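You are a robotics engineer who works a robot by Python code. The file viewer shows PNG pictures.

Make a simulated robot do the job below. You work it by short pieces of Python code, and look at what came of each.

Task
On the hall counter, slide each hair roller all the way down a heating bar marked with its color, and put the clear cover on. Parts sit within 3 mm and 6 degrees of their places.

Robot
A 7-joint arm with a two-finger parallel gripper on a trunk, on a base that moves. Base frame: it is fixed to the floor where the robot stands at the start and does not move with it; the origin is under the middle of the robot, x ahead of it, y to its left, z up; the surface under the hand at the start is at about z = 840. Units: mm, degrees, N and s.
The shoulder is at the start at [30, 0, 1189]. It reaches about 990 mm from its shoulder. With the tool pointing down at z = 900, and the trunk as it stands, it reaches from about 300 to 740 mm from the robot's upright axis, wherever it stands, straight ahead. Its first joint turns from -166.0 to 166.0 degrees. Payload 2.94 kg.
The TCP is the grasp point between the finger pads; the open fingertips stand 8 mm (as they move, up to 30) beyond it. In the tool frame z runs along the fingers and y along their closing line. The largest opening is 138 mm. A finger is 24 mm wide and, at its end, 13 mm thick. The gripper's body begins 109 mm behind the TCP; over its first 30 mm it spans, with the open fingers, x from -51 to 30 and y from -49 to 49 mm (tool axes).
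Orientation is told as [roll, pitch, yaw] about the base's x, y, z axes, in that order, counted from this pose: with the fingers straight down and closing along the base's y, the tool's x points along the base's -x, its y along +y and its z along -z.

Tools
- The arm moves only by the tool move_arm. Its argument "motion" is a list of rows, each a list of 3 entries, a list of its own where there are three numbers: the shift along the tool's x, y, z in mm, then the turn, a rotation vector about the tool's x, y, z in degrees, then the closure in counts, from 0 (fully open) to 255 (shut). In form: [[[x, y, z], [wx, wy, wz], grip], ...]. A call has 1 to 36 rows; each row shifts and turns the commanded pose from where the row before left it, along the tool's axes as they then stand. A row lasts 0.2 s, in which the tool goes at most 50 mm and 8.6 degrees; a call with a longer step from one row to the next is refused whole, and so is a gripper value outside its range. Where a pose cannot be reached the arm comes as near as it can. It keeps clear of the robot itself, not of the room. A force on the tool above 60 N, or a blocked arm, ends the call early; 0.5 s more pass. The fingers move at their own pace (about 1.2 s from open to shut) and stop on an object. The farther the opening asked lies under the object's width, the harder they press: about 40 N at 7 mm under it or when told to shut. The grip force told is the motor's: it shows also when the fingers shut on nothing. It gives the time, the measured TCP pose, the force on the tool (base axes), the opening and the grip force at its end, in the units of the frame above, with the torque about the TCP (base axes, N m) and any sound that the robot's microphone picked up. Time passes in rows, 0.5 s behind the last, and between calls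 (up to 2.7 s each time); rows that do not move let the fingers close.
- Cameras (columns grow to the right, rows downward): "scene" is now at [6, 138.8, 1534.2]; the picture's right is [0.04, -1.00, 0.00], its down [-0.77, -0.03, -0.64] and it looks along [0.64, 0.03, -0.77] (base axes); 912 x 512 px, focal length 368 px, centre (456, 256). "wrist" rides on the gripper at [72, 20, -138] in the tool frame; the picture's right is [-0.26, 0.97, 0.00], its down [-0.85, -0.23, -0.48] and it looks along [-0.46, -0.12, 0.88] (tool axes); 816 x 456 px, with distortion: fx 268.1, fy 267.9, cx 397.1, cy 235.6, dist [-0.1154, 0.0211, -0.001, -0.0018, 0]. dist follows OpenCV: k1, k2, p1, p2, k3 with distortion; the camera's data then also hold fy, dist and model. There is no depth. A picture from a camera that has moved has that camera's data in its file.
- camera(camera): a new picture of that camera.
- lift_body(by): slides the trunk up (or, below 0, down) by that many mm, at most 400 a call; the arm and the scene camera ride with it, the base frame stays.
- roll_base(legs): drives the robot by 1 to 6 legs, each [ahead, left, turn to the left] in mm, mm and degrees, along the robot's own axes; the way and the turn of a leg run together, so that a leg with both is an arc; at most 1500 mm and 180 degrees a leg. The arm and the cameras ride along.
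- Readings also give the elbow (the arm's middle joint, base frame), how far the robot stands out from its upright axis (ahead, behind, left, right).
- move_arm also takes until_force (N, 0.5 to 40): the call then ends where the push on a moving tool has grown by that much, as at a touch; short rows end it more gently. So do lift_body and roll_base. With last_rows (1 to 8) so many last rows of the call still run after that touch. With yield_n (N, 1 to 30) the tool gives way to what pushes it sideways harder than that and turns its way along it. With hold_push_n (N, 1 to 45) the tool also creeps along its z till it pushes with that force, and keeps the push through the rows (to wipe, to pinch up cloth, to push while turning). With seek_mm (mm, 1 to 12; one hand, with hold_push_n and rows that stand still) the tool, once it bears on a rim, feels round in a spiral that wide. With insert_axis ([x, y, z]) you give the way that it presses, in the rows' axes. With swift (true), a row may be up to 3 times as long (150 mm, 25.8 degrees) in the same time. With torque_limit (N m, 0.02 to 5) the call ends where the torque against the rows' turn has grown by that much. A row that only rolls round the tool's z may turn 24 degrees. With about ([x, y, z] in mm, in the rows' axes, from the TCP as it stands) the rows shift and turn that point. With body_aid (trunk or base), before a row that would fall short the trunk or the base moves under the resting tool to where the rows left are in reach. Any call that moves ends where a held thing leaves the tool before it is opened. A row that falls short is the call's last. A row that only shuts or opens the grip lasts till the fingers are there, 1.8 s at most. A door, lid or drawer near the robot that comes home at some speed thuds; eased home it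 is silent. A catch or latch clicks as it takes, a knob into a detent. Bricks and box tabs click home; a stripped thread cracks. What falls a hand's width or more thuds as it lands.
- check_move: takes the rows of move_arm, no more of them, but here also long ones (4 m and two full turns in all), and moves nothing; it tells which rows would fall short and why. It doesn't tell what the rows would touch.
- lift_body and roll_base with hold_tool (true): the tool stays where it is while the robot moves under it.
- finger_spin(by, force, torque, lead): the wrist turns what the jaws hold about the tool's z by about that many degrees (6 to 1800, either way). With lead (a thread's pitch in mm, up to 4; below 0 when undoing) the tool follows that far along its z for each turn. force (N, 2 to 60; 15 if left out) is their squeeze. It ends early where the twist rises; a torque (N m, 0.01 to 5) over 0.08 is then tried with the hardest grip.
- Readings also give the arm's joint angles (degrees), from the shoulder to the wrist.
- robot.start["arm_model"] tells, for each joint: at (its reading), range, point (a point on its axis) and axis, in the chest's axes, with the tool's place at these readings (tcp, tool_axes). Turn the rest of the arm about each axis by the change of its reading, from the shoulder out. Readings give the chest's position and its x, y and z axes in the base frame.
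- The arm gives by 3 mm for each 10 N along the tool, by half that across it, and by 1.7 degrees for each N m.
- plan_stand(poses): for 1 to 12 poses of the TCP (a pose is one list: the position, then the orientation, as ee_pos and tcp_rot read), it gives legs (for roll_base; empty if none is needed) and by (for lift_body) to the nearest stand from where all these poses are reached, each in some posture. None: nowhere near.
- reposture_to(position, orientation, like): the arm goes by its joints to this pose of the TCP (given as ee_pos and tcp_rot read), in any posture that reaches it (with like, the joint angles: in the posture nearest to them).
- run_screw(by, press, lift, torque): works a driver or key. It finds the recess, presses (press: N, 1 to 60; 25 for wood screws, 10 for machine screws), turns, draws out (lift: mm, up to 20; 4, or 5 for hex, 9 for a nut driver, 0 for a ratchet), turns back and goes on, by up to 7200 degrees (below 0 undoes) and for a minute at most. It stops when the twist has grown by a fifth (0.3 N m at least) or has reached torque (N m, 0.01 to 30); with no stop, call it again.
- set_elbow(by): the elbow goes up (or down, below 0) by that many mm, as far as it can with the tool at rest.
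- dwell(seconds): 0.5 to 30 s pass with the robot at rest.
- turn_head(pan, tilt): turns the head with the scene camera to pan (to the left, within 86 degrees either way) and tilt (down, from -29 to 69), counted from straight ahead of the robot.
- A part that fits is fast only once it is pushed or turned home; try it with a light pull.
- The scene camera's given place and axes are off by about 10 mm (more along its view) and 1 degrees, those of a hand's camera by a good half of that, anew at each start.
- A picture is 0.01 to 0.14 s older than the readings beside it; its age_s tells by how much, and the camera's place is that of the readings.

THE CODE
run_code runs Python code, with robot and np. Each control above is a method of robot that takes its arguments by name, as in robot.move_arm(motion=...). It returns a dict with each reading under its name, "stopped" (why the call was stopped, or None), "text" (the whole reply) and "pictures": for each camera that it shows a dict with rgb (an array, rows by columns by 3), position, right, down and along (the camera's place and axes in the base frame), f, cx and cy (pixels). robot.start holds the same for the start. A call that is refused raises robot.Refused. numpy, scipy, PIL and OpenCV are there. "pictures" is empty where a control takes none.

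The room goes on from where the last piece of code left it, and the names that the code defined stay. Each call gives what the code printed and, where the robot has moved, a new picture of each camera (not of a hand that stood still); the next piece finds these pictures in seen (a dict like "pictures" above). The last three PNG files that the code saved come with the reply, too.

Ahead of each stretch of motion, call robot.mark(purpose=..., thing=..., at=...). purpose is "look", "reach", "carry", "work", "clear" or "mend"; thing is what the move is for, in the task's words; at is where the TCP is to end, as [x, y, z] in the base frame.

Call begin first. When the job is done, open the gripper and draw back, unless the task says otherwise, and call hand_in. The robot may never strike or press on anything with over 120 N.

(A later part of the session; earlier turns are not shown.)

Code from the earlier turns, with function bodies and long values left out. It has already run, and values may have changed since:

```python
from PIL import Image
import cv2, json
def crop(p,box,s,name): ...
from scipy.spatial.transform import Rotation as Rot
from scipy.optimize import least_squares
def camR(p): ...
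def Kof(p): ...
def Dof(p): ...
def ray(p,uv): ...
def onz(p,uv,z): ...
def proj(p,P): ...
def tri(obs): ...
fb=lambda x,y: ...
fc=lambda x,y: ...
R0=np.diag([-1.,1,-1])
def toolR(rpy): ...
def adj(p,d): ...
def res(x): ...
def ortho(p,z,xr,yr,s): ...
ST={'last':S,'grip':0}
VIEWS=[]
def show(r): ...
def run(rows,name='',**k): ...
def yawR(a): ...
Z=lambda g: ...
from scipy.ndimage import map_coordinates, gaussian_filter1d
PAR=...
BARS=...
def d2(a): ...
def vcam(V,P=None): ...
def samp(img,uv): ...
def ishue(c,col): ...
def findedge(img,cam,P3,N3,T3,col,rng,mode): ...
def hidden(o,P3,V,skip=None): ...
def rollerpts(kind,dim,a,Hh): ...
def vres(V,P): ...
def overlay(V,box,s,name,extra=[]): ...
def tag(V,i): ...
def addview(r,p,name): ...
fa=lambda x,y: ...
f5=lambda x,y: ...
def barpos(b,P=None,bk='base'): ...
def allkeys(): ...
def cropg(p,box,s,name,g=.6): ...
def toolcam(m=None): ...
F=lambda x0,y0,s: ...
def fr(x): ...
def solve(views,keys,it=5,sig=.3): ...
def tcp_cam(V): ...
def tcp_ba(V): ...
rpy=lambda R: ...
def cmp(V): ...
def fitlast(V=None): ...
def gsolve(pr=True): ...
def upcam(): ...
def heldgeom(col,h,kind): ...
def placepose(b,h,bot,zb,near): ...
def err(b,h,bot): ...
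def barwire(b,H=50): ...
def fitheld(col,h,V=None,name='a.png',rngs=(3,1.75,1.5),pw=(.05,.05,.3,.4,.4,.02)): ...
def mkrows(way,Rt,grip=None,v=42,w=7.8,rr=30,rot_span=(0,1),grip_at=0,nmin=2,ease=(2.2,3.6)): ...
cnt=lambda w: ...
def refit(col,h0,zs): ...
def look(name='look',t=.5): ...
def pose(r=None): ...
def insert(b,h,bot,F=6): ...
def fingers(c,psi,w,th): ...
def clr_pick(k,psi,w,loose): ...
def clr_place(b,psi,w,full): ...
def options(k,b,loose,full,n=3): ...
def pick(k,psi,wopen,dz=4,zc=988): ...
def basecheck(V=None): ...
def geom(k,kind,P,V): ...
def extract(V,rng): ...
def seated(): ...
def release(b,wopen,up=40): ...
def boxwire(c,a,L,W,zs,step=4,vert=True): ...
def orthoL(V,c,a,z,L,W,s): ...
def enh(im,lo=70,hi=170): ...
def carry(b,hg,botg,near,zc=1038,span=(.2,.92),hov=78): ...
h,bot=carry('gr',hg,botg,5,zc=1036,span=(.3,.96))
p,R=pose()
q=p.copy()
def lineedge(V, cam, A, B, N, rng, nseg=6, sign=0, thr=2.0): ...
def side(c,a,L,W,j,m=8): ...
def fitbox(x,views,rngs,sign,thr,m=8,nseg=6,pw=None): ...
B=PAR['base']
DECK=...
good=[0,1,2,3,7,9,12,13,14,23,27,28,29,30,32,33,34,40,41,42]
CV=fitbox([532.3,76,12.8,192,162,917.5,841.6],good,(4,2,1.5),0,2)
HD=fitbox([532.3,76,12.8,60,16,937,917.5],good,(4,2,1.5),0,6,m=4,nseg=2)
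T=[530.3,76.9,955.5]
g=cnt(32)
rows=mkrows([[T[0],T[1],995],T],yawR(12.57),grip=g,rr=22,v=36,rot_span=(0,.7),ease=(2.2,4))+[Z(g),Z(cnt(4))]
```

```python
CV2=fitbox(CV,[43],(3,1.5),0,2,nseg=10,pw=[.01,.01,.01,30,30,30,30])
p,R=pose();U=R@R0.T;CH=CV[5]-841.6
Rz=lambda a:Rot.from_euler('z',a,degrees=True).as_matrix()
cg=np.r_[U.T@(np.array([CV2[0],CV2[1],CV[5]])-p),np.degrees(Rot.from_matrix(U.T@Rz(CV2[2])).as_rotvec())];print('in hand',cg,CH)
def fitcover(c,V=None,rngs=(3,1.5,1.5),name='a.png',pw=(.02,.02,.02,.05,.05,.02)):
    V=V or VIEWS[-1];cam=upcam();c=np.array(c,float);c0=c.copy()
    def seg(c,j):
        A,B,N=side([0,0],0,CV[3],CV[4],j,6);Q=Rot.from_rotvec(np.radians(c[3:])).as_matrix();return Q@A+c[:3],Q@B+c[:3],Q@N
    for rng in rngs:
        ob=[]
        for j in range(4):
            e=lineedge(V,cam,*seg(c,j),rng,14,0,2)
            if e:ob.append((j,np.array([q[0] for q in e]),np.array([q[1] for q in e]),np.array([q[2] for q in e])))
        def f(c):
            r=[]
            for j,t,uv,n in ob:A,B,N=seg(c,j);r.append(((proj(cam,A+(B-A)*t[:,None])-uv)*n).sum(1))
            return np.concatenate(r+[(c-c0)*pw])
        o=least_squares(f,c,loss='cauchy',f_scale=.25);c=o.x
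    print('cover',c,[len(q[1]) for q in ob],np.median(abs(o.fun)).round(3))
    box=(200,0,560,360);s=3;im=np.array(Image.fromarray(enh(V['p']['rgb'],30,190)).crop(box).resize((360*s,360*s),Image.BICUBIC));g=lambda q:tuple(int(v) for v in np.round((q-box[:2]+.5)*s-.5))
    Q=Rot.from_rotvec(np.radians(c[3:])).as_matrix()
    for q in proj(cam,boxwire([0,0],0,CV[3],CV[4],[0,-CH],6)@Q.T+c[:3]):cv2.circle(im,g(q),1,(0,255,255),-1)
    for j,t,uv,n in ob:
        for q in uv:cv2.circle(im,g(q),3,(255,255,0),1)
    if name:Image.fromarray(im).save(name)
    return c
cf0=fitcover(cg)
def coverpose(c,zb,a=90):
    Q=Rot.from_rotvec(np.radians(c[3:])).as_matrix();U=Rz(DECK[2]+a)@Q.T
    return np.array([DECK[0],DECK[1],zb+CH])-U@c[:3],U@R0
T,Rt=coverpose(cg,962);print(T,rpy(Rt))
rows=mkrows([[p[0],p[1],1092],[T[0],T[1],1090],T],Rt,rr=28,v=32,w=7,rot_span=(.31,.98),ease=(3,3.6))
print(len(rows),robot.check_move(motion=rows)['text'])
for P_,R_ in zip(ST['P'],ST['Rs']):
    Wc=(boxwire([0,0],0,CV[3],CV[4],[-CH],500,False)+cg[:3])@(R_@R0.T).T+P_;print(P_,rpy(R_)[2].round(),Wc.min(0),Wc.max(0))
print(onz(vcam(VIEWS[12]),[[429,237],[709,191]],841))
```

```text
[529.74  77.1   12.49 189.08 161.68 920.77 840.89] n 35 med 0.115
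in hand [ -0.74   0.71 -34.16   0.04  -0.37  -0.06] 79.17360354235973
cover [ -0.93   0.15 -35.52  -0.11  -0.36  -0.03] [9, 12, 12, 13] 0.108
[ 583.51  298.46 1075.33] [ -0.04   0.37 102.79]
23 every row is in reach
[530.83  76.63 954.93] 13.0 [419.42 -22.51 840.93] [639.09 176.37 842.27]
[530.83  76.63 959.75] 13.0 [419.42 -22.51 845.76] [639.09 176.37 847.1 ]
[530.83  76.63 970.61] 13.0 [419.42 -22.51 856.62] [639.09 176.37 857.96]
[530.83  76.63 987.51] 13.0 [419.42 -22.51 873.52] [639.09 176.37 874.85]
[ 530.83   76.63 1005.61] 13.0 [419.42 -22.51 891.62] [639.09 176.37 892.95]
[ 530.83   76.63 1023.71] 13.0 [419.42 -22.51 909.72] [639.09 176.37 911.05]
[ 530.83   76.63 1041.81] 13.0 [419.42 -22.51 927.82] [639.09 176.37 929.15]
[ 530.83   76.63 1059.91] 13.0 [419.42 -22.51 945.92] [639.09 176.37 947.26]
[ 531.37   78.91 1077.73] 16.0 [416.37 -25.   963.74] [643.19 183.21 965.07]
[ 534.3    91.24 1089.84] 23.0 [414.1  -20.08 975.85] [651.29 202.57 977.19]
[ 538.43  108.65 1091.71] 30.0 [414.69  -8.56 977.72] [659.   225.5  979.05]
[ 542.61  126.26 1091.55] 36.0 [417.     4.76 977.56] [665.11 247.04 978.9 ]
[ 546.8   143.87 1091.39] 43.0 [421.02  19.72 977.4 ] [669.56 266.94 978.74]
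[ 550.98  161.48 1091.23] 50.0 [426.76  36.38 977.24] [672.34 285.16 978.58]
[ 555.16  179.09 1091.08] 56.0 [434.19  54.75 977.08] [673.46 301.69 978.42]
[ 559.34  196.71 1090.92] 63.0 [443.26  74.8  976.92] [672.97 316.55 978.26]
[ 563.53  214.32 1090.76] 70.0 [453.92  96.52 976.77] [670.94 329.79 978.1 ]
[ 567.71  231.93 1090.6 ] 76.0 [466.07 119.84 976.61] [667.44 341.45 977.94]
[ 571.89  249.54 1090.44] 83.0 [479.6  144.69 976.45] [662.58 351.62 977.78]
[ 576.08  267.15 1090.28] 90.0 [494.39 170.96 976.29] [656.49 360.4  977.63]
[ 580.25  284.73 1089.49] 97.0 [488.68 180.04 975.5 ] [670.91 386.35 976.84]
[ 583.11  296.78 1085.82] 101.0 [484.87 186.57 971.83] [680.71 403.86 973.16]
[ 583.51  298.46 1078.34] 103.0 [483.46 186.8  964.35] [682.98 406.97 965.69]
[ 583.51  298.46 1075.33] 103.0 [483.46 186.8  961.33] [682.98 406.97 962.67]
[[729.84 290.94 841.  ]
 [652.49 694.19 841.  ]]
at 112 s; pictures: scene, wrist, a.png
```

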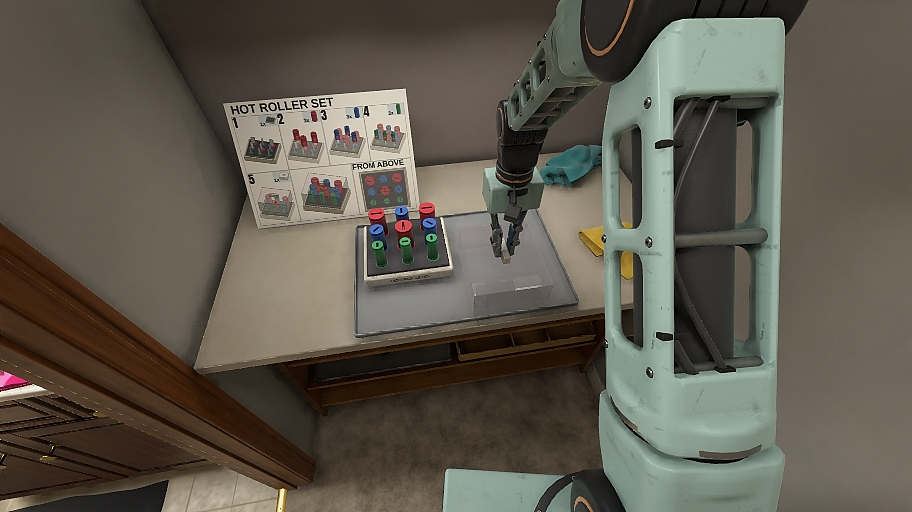

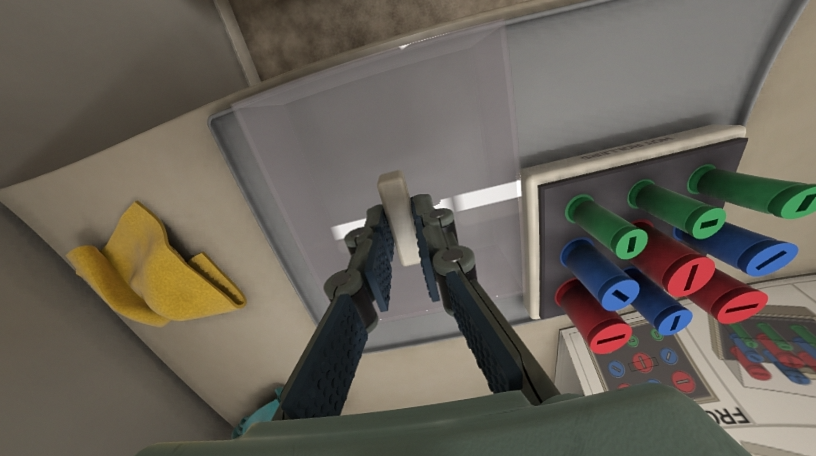

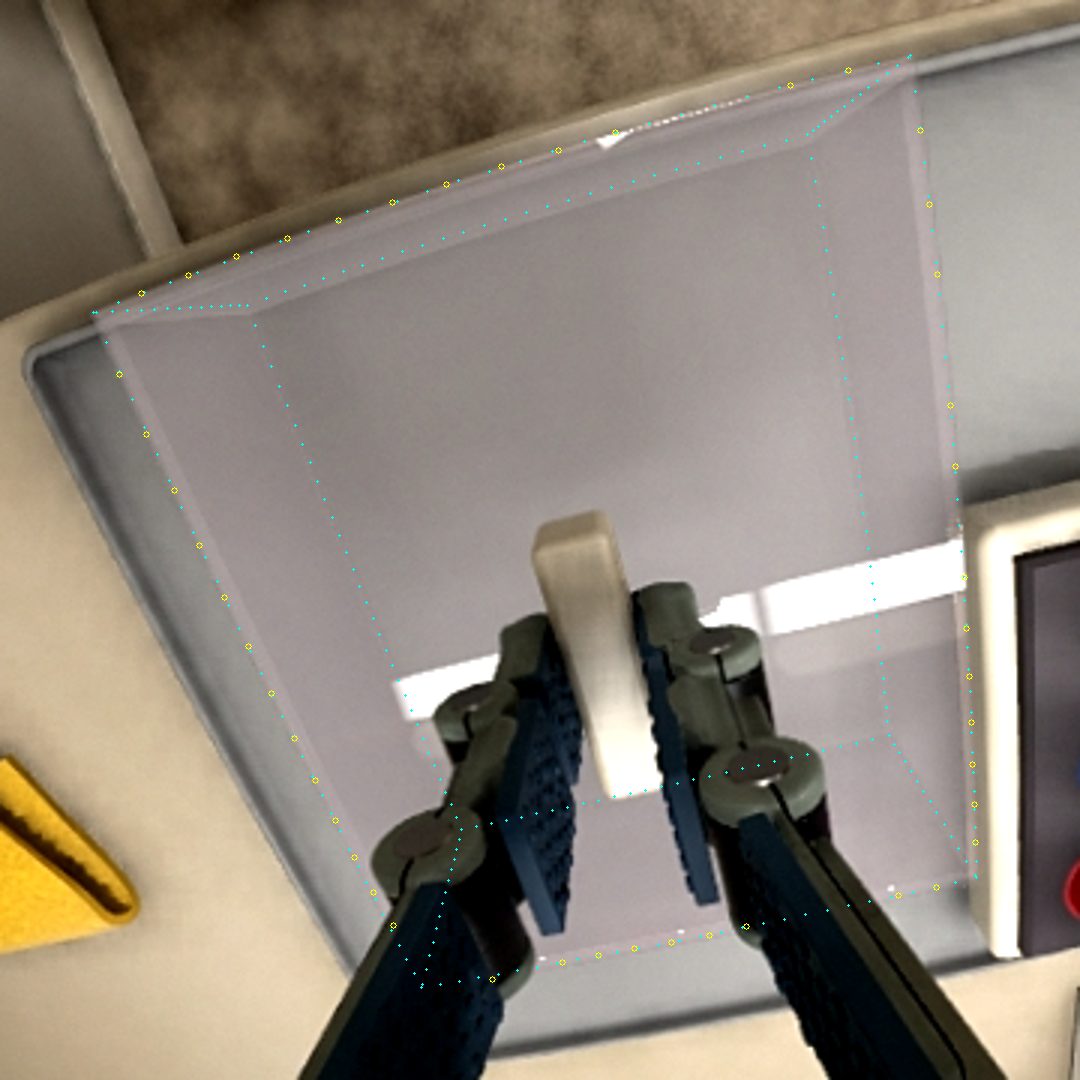

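```python
for vs in([1],[43],[27,31],[2,3,7,23],[0,1,2,3,7,23,27,31]):
    print(vs,end=' ');fitbox([530.3,76.9,12.56,188,160.5,921.3,841.6],vs,(3,1.5,1.2),0,2,nseg=14,pw=[.01,.01,.01,.01,.01,30 if len(vs)<6 else .01,30])
hd1=fitbox([530.2,77,12.56,60,16,938,921.6],[1],(3,1.5),0,6,m=3,nseg=4,pw=[.01,.01,.01,.01,.01,30,30])
print(U.T@(np.array([hd1[0],hd1[1],921])-p))
cropg(VIEWS[19]['p'],(500,0,620,290),5,'a.png',.5)
cropg(VIEWS[23]['p'],(420,0,620,190),6,'b.png',.5)
Image.fromarray(enh(orthoL(VIEWS[3],[530.3,76.9]+d2(12.56)[:2]*85,12.56,921.3,50,190,8),90,170)).save('c.png')
```

```text
[1] [529.72  76.55  12.69 188.14 160.6  921.3  841.6 ] n 47 med 0.056
[43] [530.05  76.72  12.46 189.38 159.82 921.3  841.6 ] n 51 med 0.097
[27, 31] [529.36  81.01  12.59 186.97 170.79 921.3  841.6 ] n 50 med 0.195
[2, 3, 7, 23] [530.76  76.92  12.53 188.17 160.92 921.3  841.6 ] n 74 med 0.131
[0, 1, 2, 3, 7, 23, 27, 31] [529.83  76.37  12.59 190.33 162.22 919.07 841.6 ] n 199 med 0.193
[530.15  76.86  12.3   58.97  14.19 938.   921.6 ] n 23 med 0.037
[ -0.39   0.39 -33.93]
at 112 s; pictures: a.png, b.png, c.png
```

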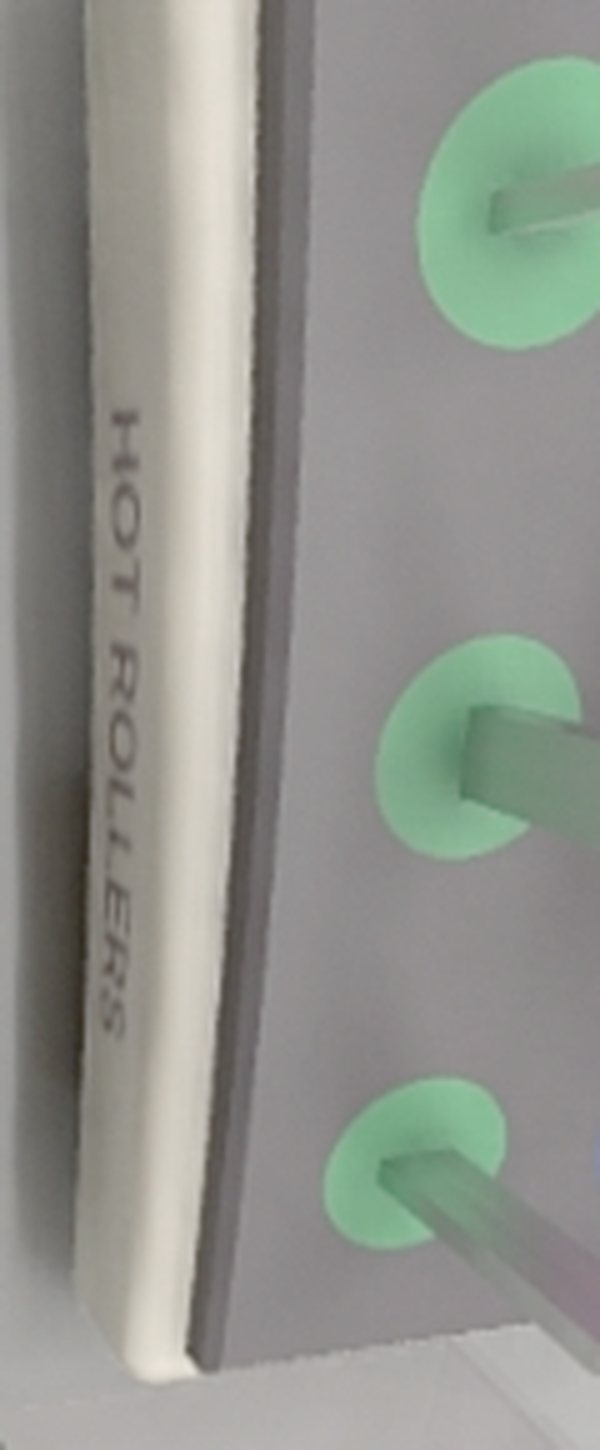

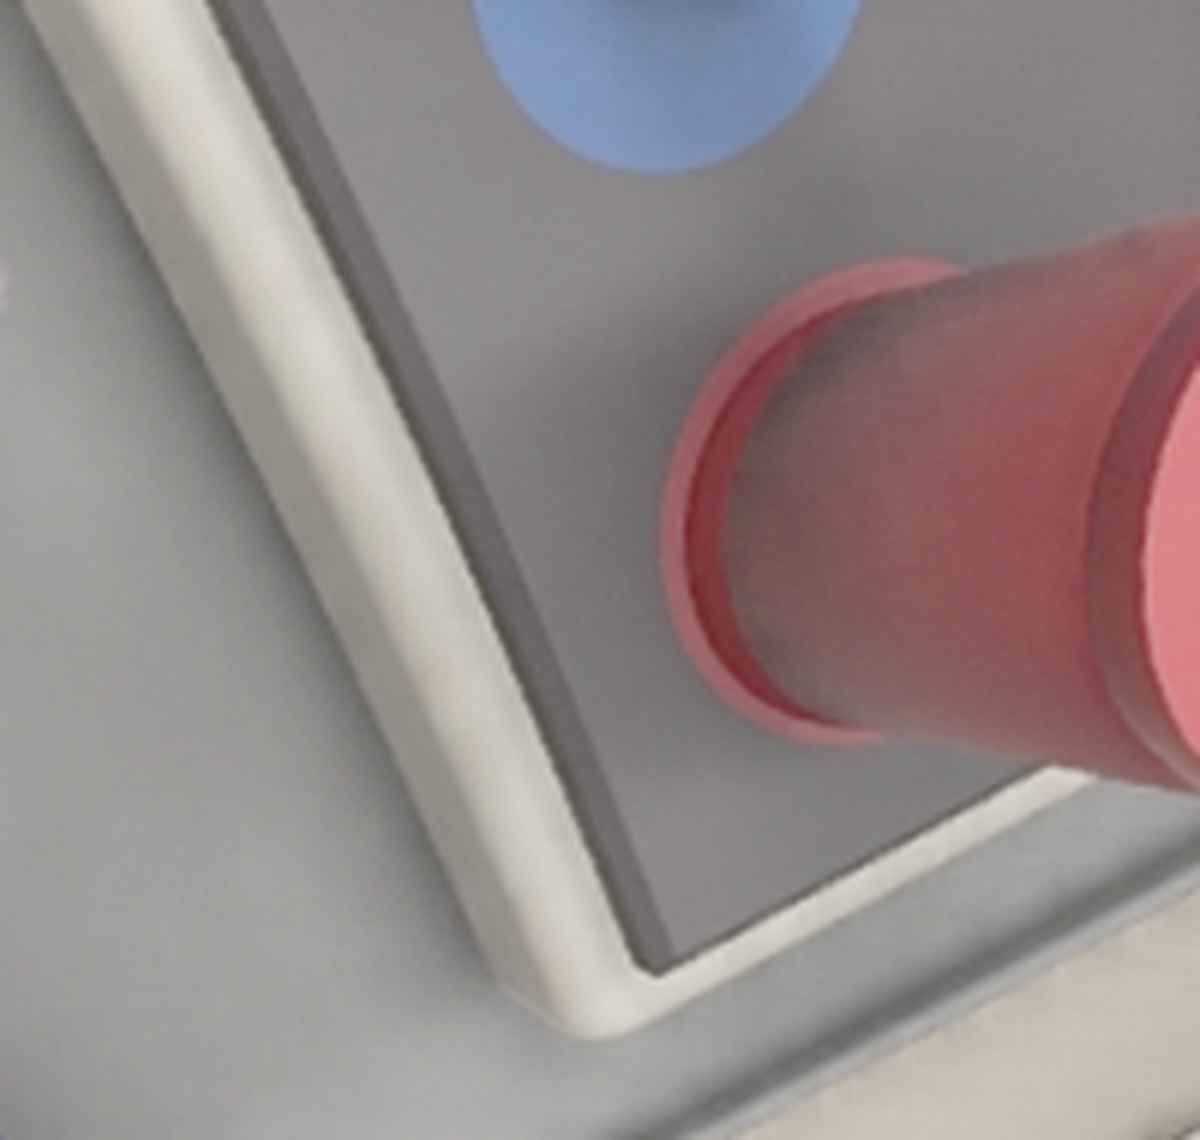

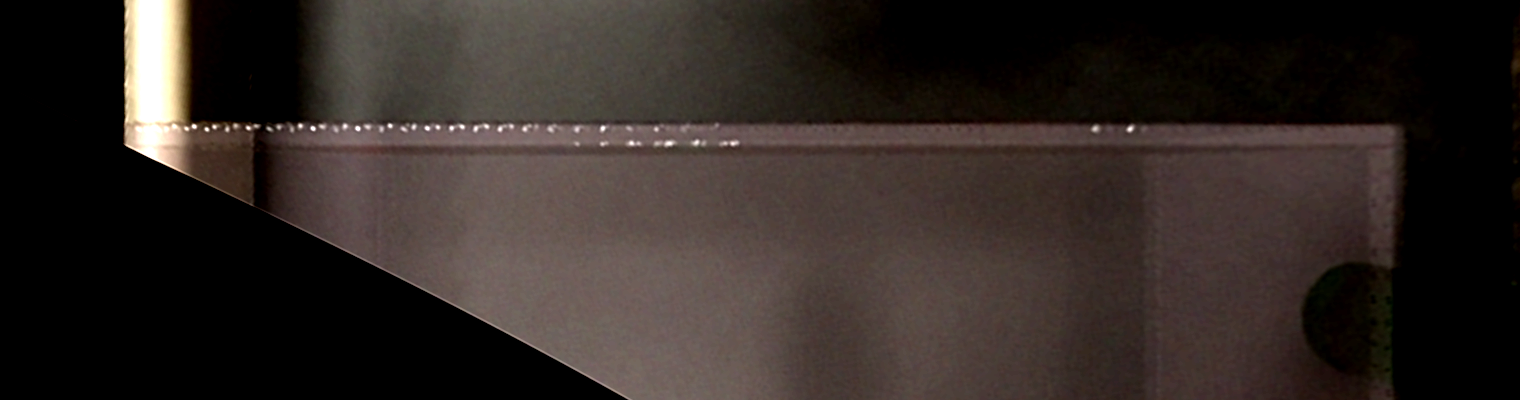

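```python
cg=np.r_[U.T@(np.array([530.05,76.72,CV[5]])-p),np.degrees(Rot.from_matrix(U.T@Rz(12.5)).as_rotvec())];print(cg)
T,Rt=coverpose(cg,962)
robot.mark(purpose='carry',thing='clear cover',at=T.round().tolist())
rows=mkrows([[p[0],p[1],1092],[T[0],T[1],1090],T],Rt,rr=28,v=32,w=7.6,rot_span=(.31,.98),ease=(3,3.6))
r=run(rows,'hovCover')
def ishue(c,col):
    r,g,b=c[...,0],c[...,1],c[...,2]
    if col=='R':return (r>1.25*g)&(r>1.2*b)&(r>55)
    if col=='G':return (g>1.07*r)&(g>1.05*b)&(g>40)
    return (b>1.17*r)&(b>1.12*g)&(b>70)
fitlast();cf=fitcover(cf0)
overlay(VIEWS[-1],(280,80,540,300),5,'b.png',[boxwire(DECK,DECK[2],DECK[3],DECK[4],DECK[5:6])])
```

```text
[ -0.52   0.28 -34.16   0.04  -0.37  -0.04]
t 117.2 pos [584.1, 297.9, 1076.6] rot [-0.2, 0.1, 102.8] F [-0.1, -0.5, -2.2] M [-0.03, -0.01, 0.03] w 16.1 gf 39.7 stop None
   | joints allow a turn about the tool's z of: [260.0, -120.0]
view 44
n 318 med 0.098
44 hovCover read [ 584.1  297.9 1076.6] [ -0.2   0.1 102.8] cam [ 583.78  297.09 1078.57] [ -0.47   0.24 102.78] ba [ 582.88  297.18 1076.67] [ -0.42   0.23 102.72]
cover [ -0.7    0.3  -35.32  -0.14   0.06   0.09] [9, 14, 14, 13] 0.103
at 117 s; pictures: scene, wrist, a.png, b.png
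```

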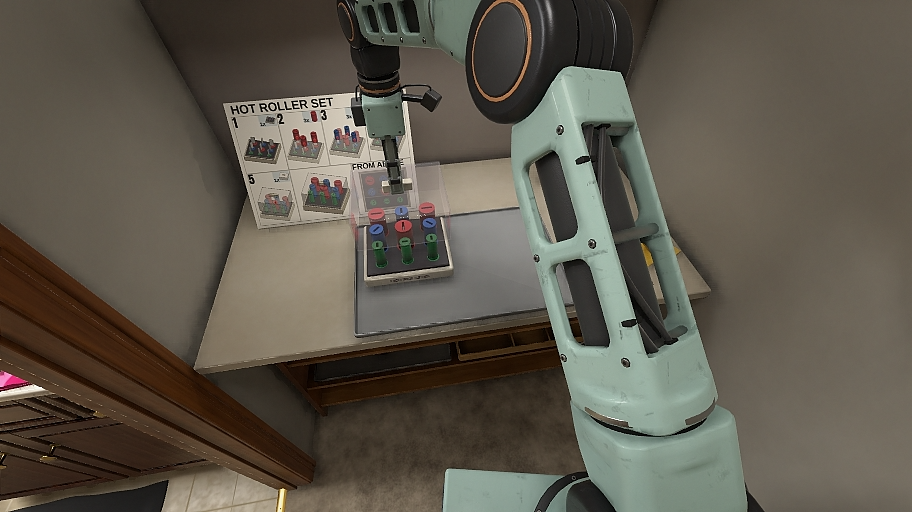

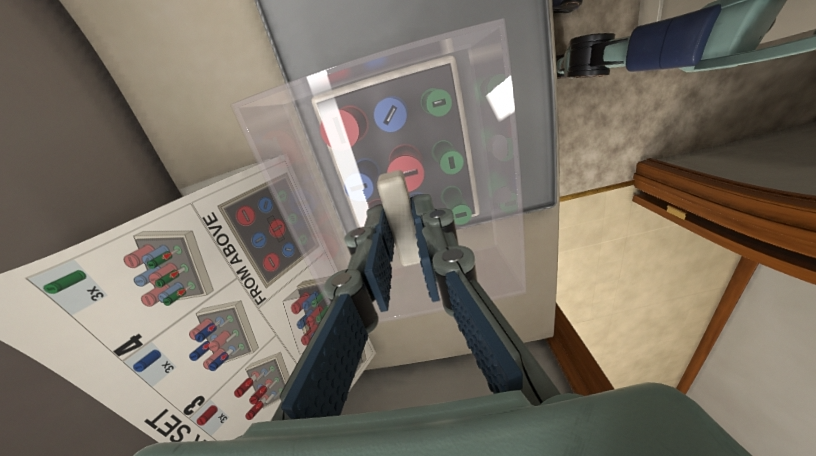

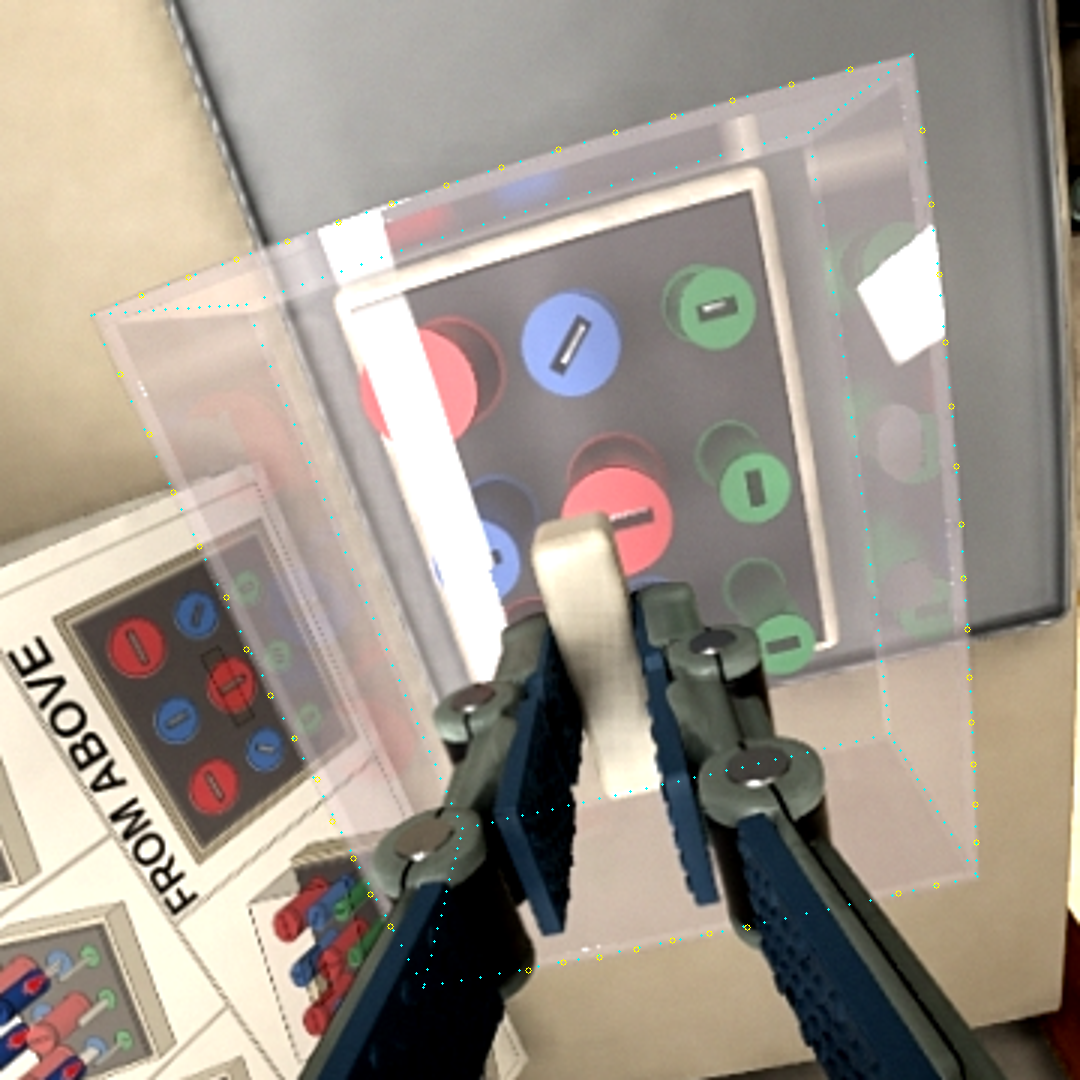

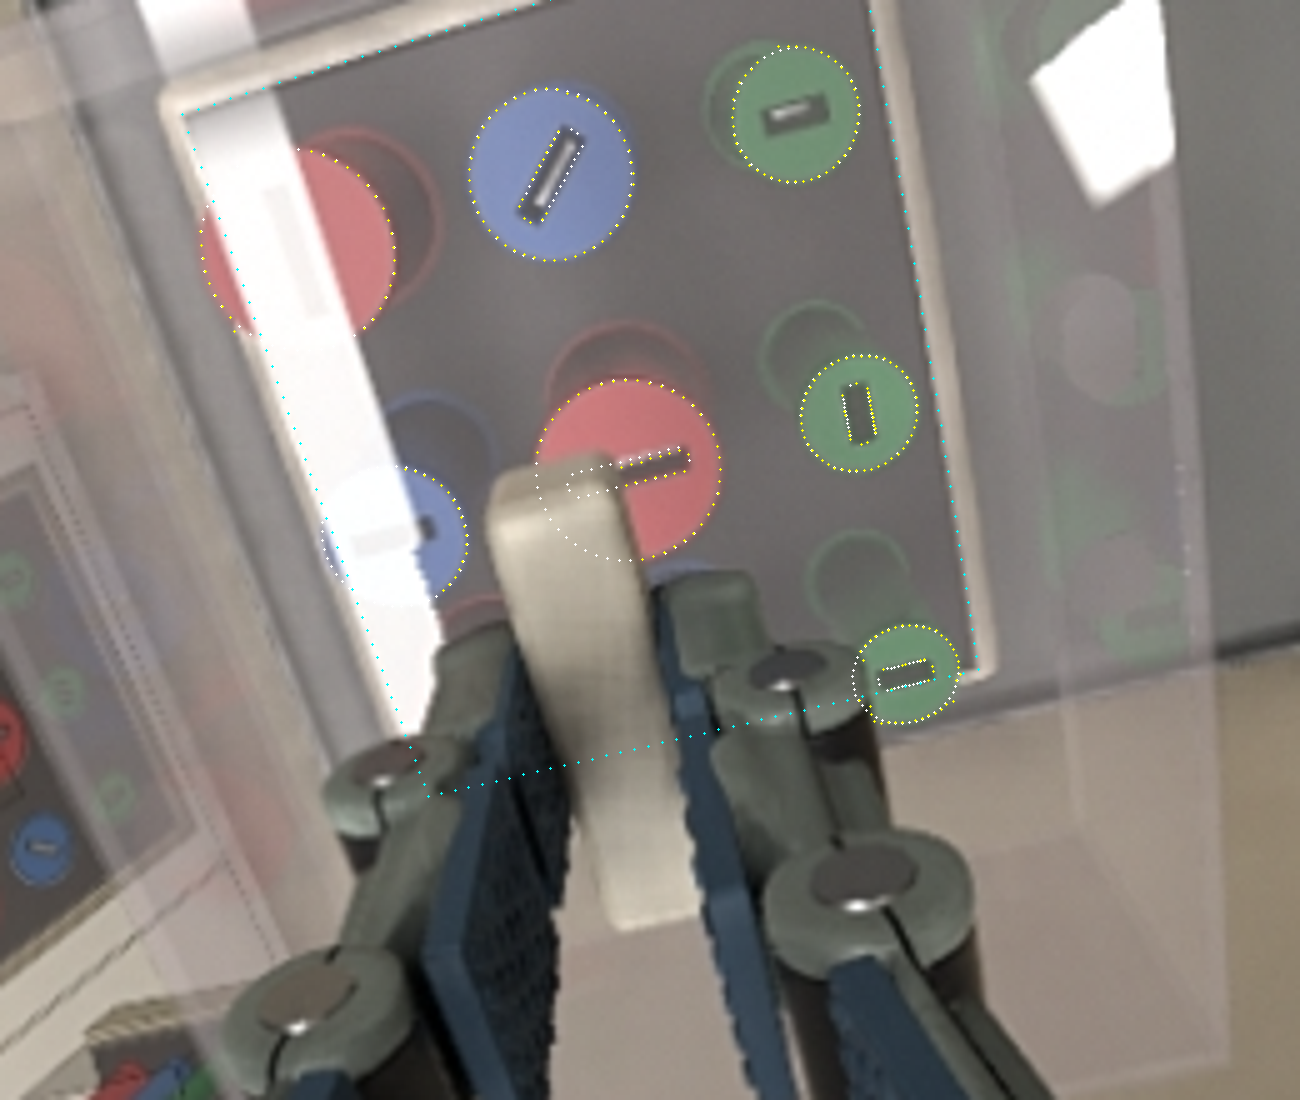

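```python
def cerr(c):
    p,R=pose();U=R@R0.T;Q=U@Rot.from_rotvec(np.radians(c[3:])).as_matrix();Bc=p+U@c[:3]-Q[:,2]*CH
    print('cover bottom off',Bc[:2]-DECK[:2],'z',Bc[2].round(2),'rot',Rot.from_matrix(Q).as_euler('xyz',degrees=True)-[0,0,DECK[2]+90])
cu=cg.copy();cu[4]+=.1;cu[5]+=.05;cerr(cu)
T1,Rt=coverpose(cu,930);T2,_=coverpose(cu,868.5)
robot.mark(purpose='work',thing='clear cover',at=coverpose(cu,873.5)[0].round().tolist())
rows=mkrows([T1],Rt,v=5,ease=False);ST['cmd']=(T1,Rt);rows+=mkrows([T2],Rt,v=5,ease=False);ST['cmd']=None
r=run(rows,'coverDown',until_force=9);fitlast();cerr(cu);cf=fitcover(cf0)
```

```text
cover bottom off [ 0.44 -0.67] z 963.34 rot [-0.38 -0.04 -0.01]
t 122.0 pos [584.0, 298.2, 986.7] rot [-0.2, 0.2, 102.7] F [-0.2, 0.5, 0.9] M [0.0, -0.01, -0.04] w 16.1 gf 40.0 stop stopped in row 20: the force on the tool changed by as much as was asked; the commanded pose now lies on the row's line, as far along as the tool got
   | joints allow a turn about the tool's z of: [270.0, -120.0]
   | stopped in row 20: the force on the tool changed by as much as was asked; the commanded pose now lies on the row's line, as far along as the tool got
view 45
n 317 med 0.097
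45 coverDown read [584.  298.2 986.7] [ -0.2   0.2 102.7] cam [584.03 297.77 987.24] [ -0.27   0.28 102.71] ba [583.21 297.39 986.54] [ -0.15   0.26 102.66]
cover bottom off [ 0.27 -0.63] z 873.21 rot [-0.11 -0.01 -0.06]
cover [ -0.79   0.21 -35.26   0.3   -0.12   0.02] [9, 14, 14, 13] 0.123
at 122 s; pictures: scene, wrist, a.png
```

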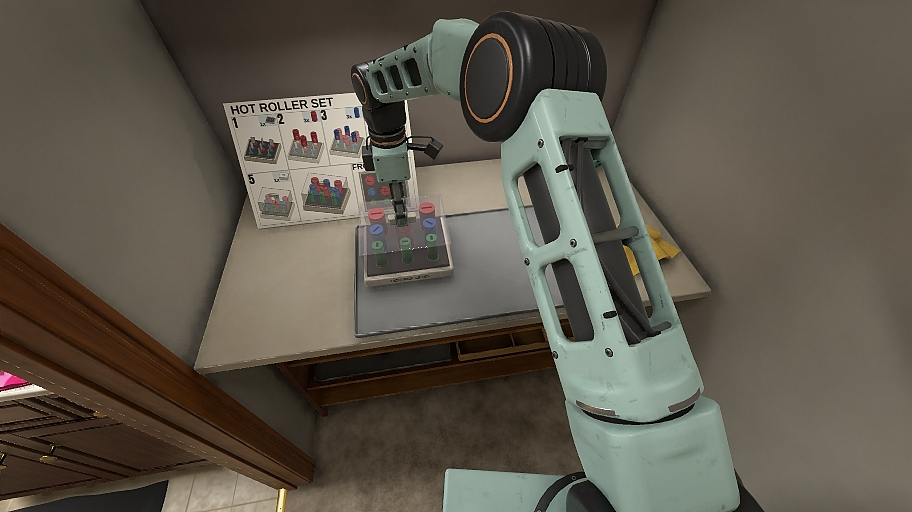

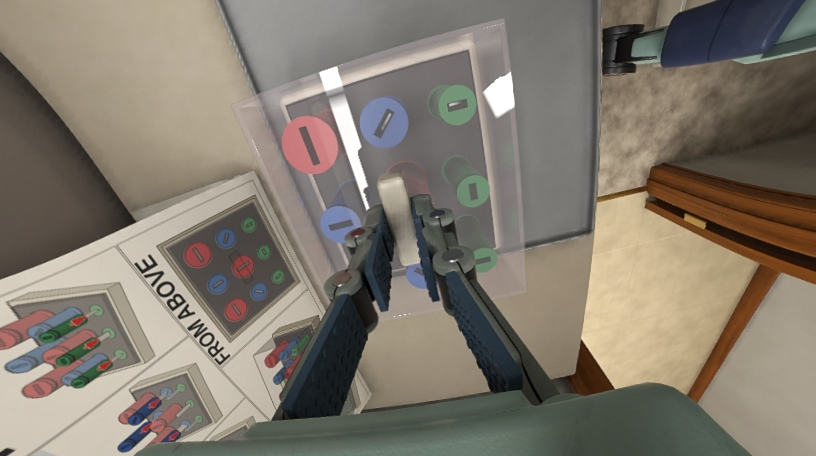

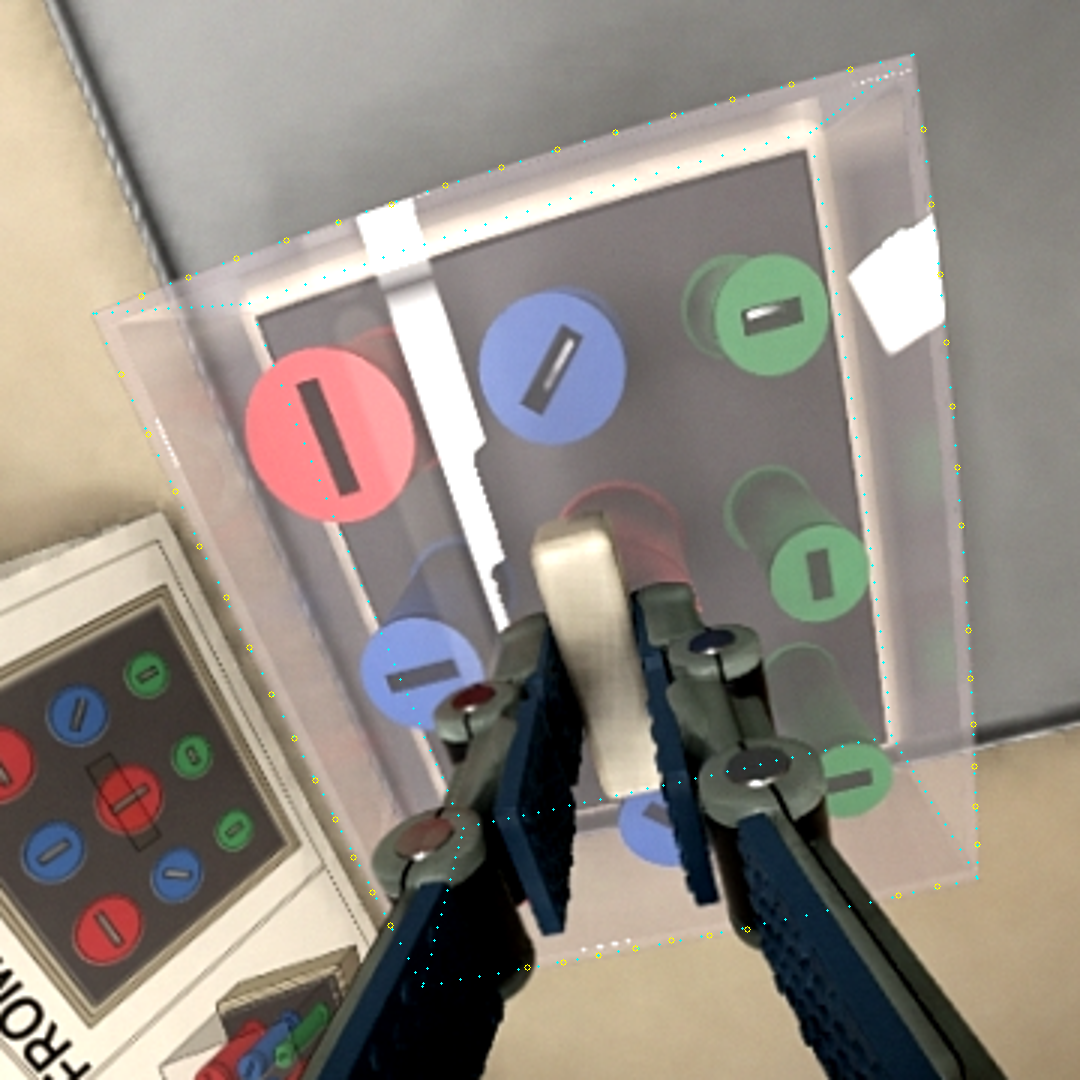

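```python
p,R=pose();T=p+[-20,-40,115]
robot.mark(purpose='clear',thing='clear cover',at=T.round().tolist())
ST['grip']=cnt(40)
r=run([Z(cnt(40))]+mkrows([p+[0,0,60],T],None,grip=0,grip_at=.15,v=32),'done');fitlast()
V=VIEWS[-1];extract(V,1.75)
print(sorted({o[0] for o in V['obs']}))
sd=solve(VIEWS[40:],['v%d'%v['i'] for v in VIEWS[43:]]+[b+'_' for b in BARS]);seated()
fin=fitbox([DECK[0],DECK[1],DECK[2]+90,CV[3],CV[4],CV[5]+32,873],[V['i']],(3,1.5),0,2,nseg=12,pw=[.01,.01,.01,30,30,.01,30]);print(fin[:3]-DECK[:3]-[0,0,90],fin[5]-CV[5])
crop(robot.camera(camera='scene')['pictures']['scene'],(330,170,490,300),7,'a.png');crop(V['p'],(280,70,560,310),4,'b.png')
```

```text
t 124.5 pos [564.3, 258.7, 1101.9] rot [0.1, 0.0, 102.7] F [-0.4, -0.1, -0.7] M [0.0, 0.0, -0.01] w 137.8 gf 0.0 stop None
   | joints allow a turn about the tool's z of: [270.0, -120.0]
view 46
n 569 med 0.079
46 done read [ 564.3  258.7 1101.9] [  0.1   0.  102.7] cam [ 565.23  258.89 1102.11] [ -0.02  -0.08 102.72] ba [ 564.47  258.21 1101.87] [  0.04  -0.07 102.7 ]
['bl_', 'bm_', 'br_', 'gl_', 'gm_', 'gr_', 'rl_', 'rm_', 'rr_']
rl off [ 0.84 -0.36] angle 0.1 gap -0.11
rr off [0.51 0.15] angle 0.4 gap -0.01
rm off [ 0.66 -0.26] angle -0.6 gap 0.14
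bl off [0.38 0.53] angle 0.0 gap 0.06
bm off [0.56 0.66] angle -0.1 gap -0.05
br off [ 0.48 -0.11] angle 0.5 gap 0.17
gm off [-0.41 -0.66] angle 0.0 gap 0.33
gl off [-0.42 -0.73] angle 0.2 gap 0.29
gr off [0.39 0.86] angle -0.6 gap 0.41
[582.99 296.64 102.69 189.08 161.68 950.81 873.  ] n 53 med 0.066
[-0.07 -0.73 -0.05] 30.032485160148326
at 124 s; pictures: scene, wrist, a.png, b.png
```

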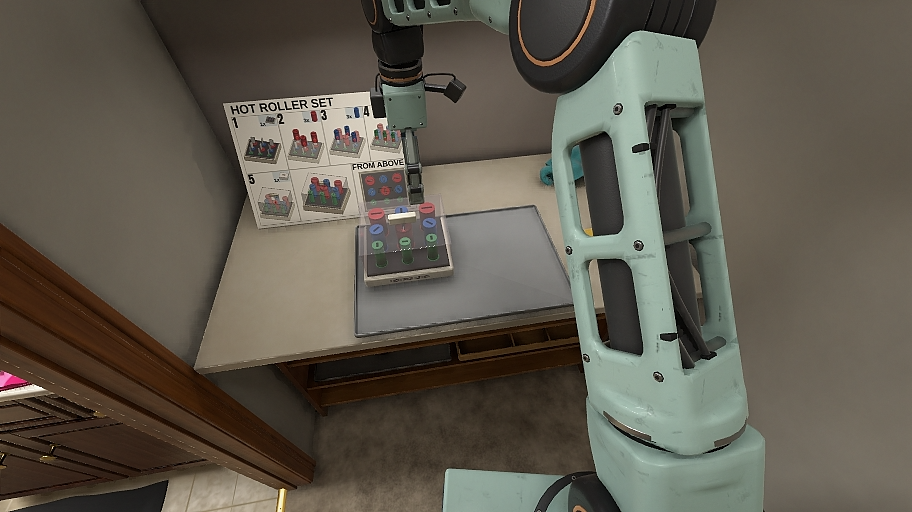

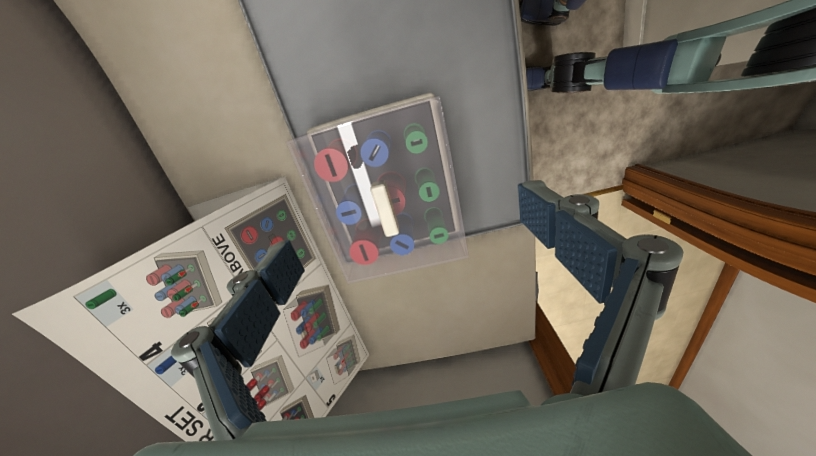

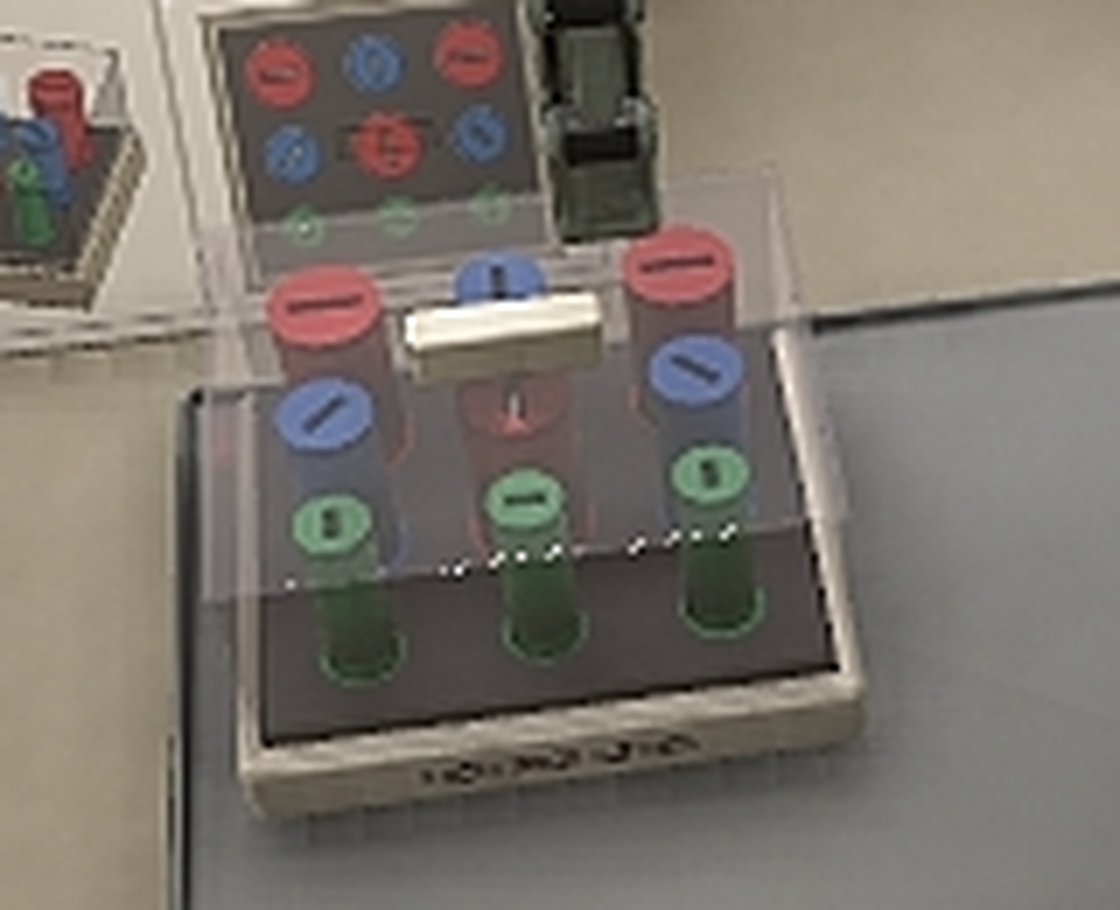

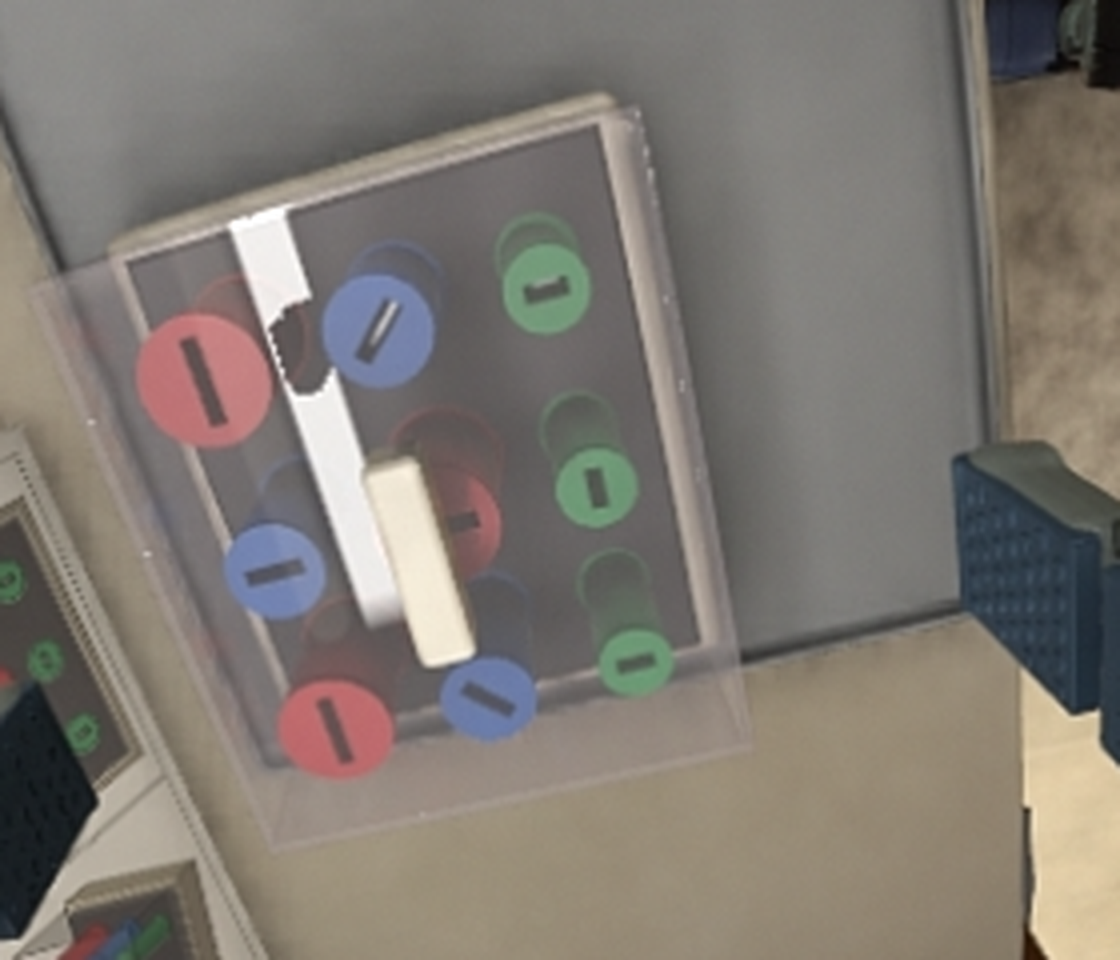

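Request:
hand_in()

```text
Handed in.
```

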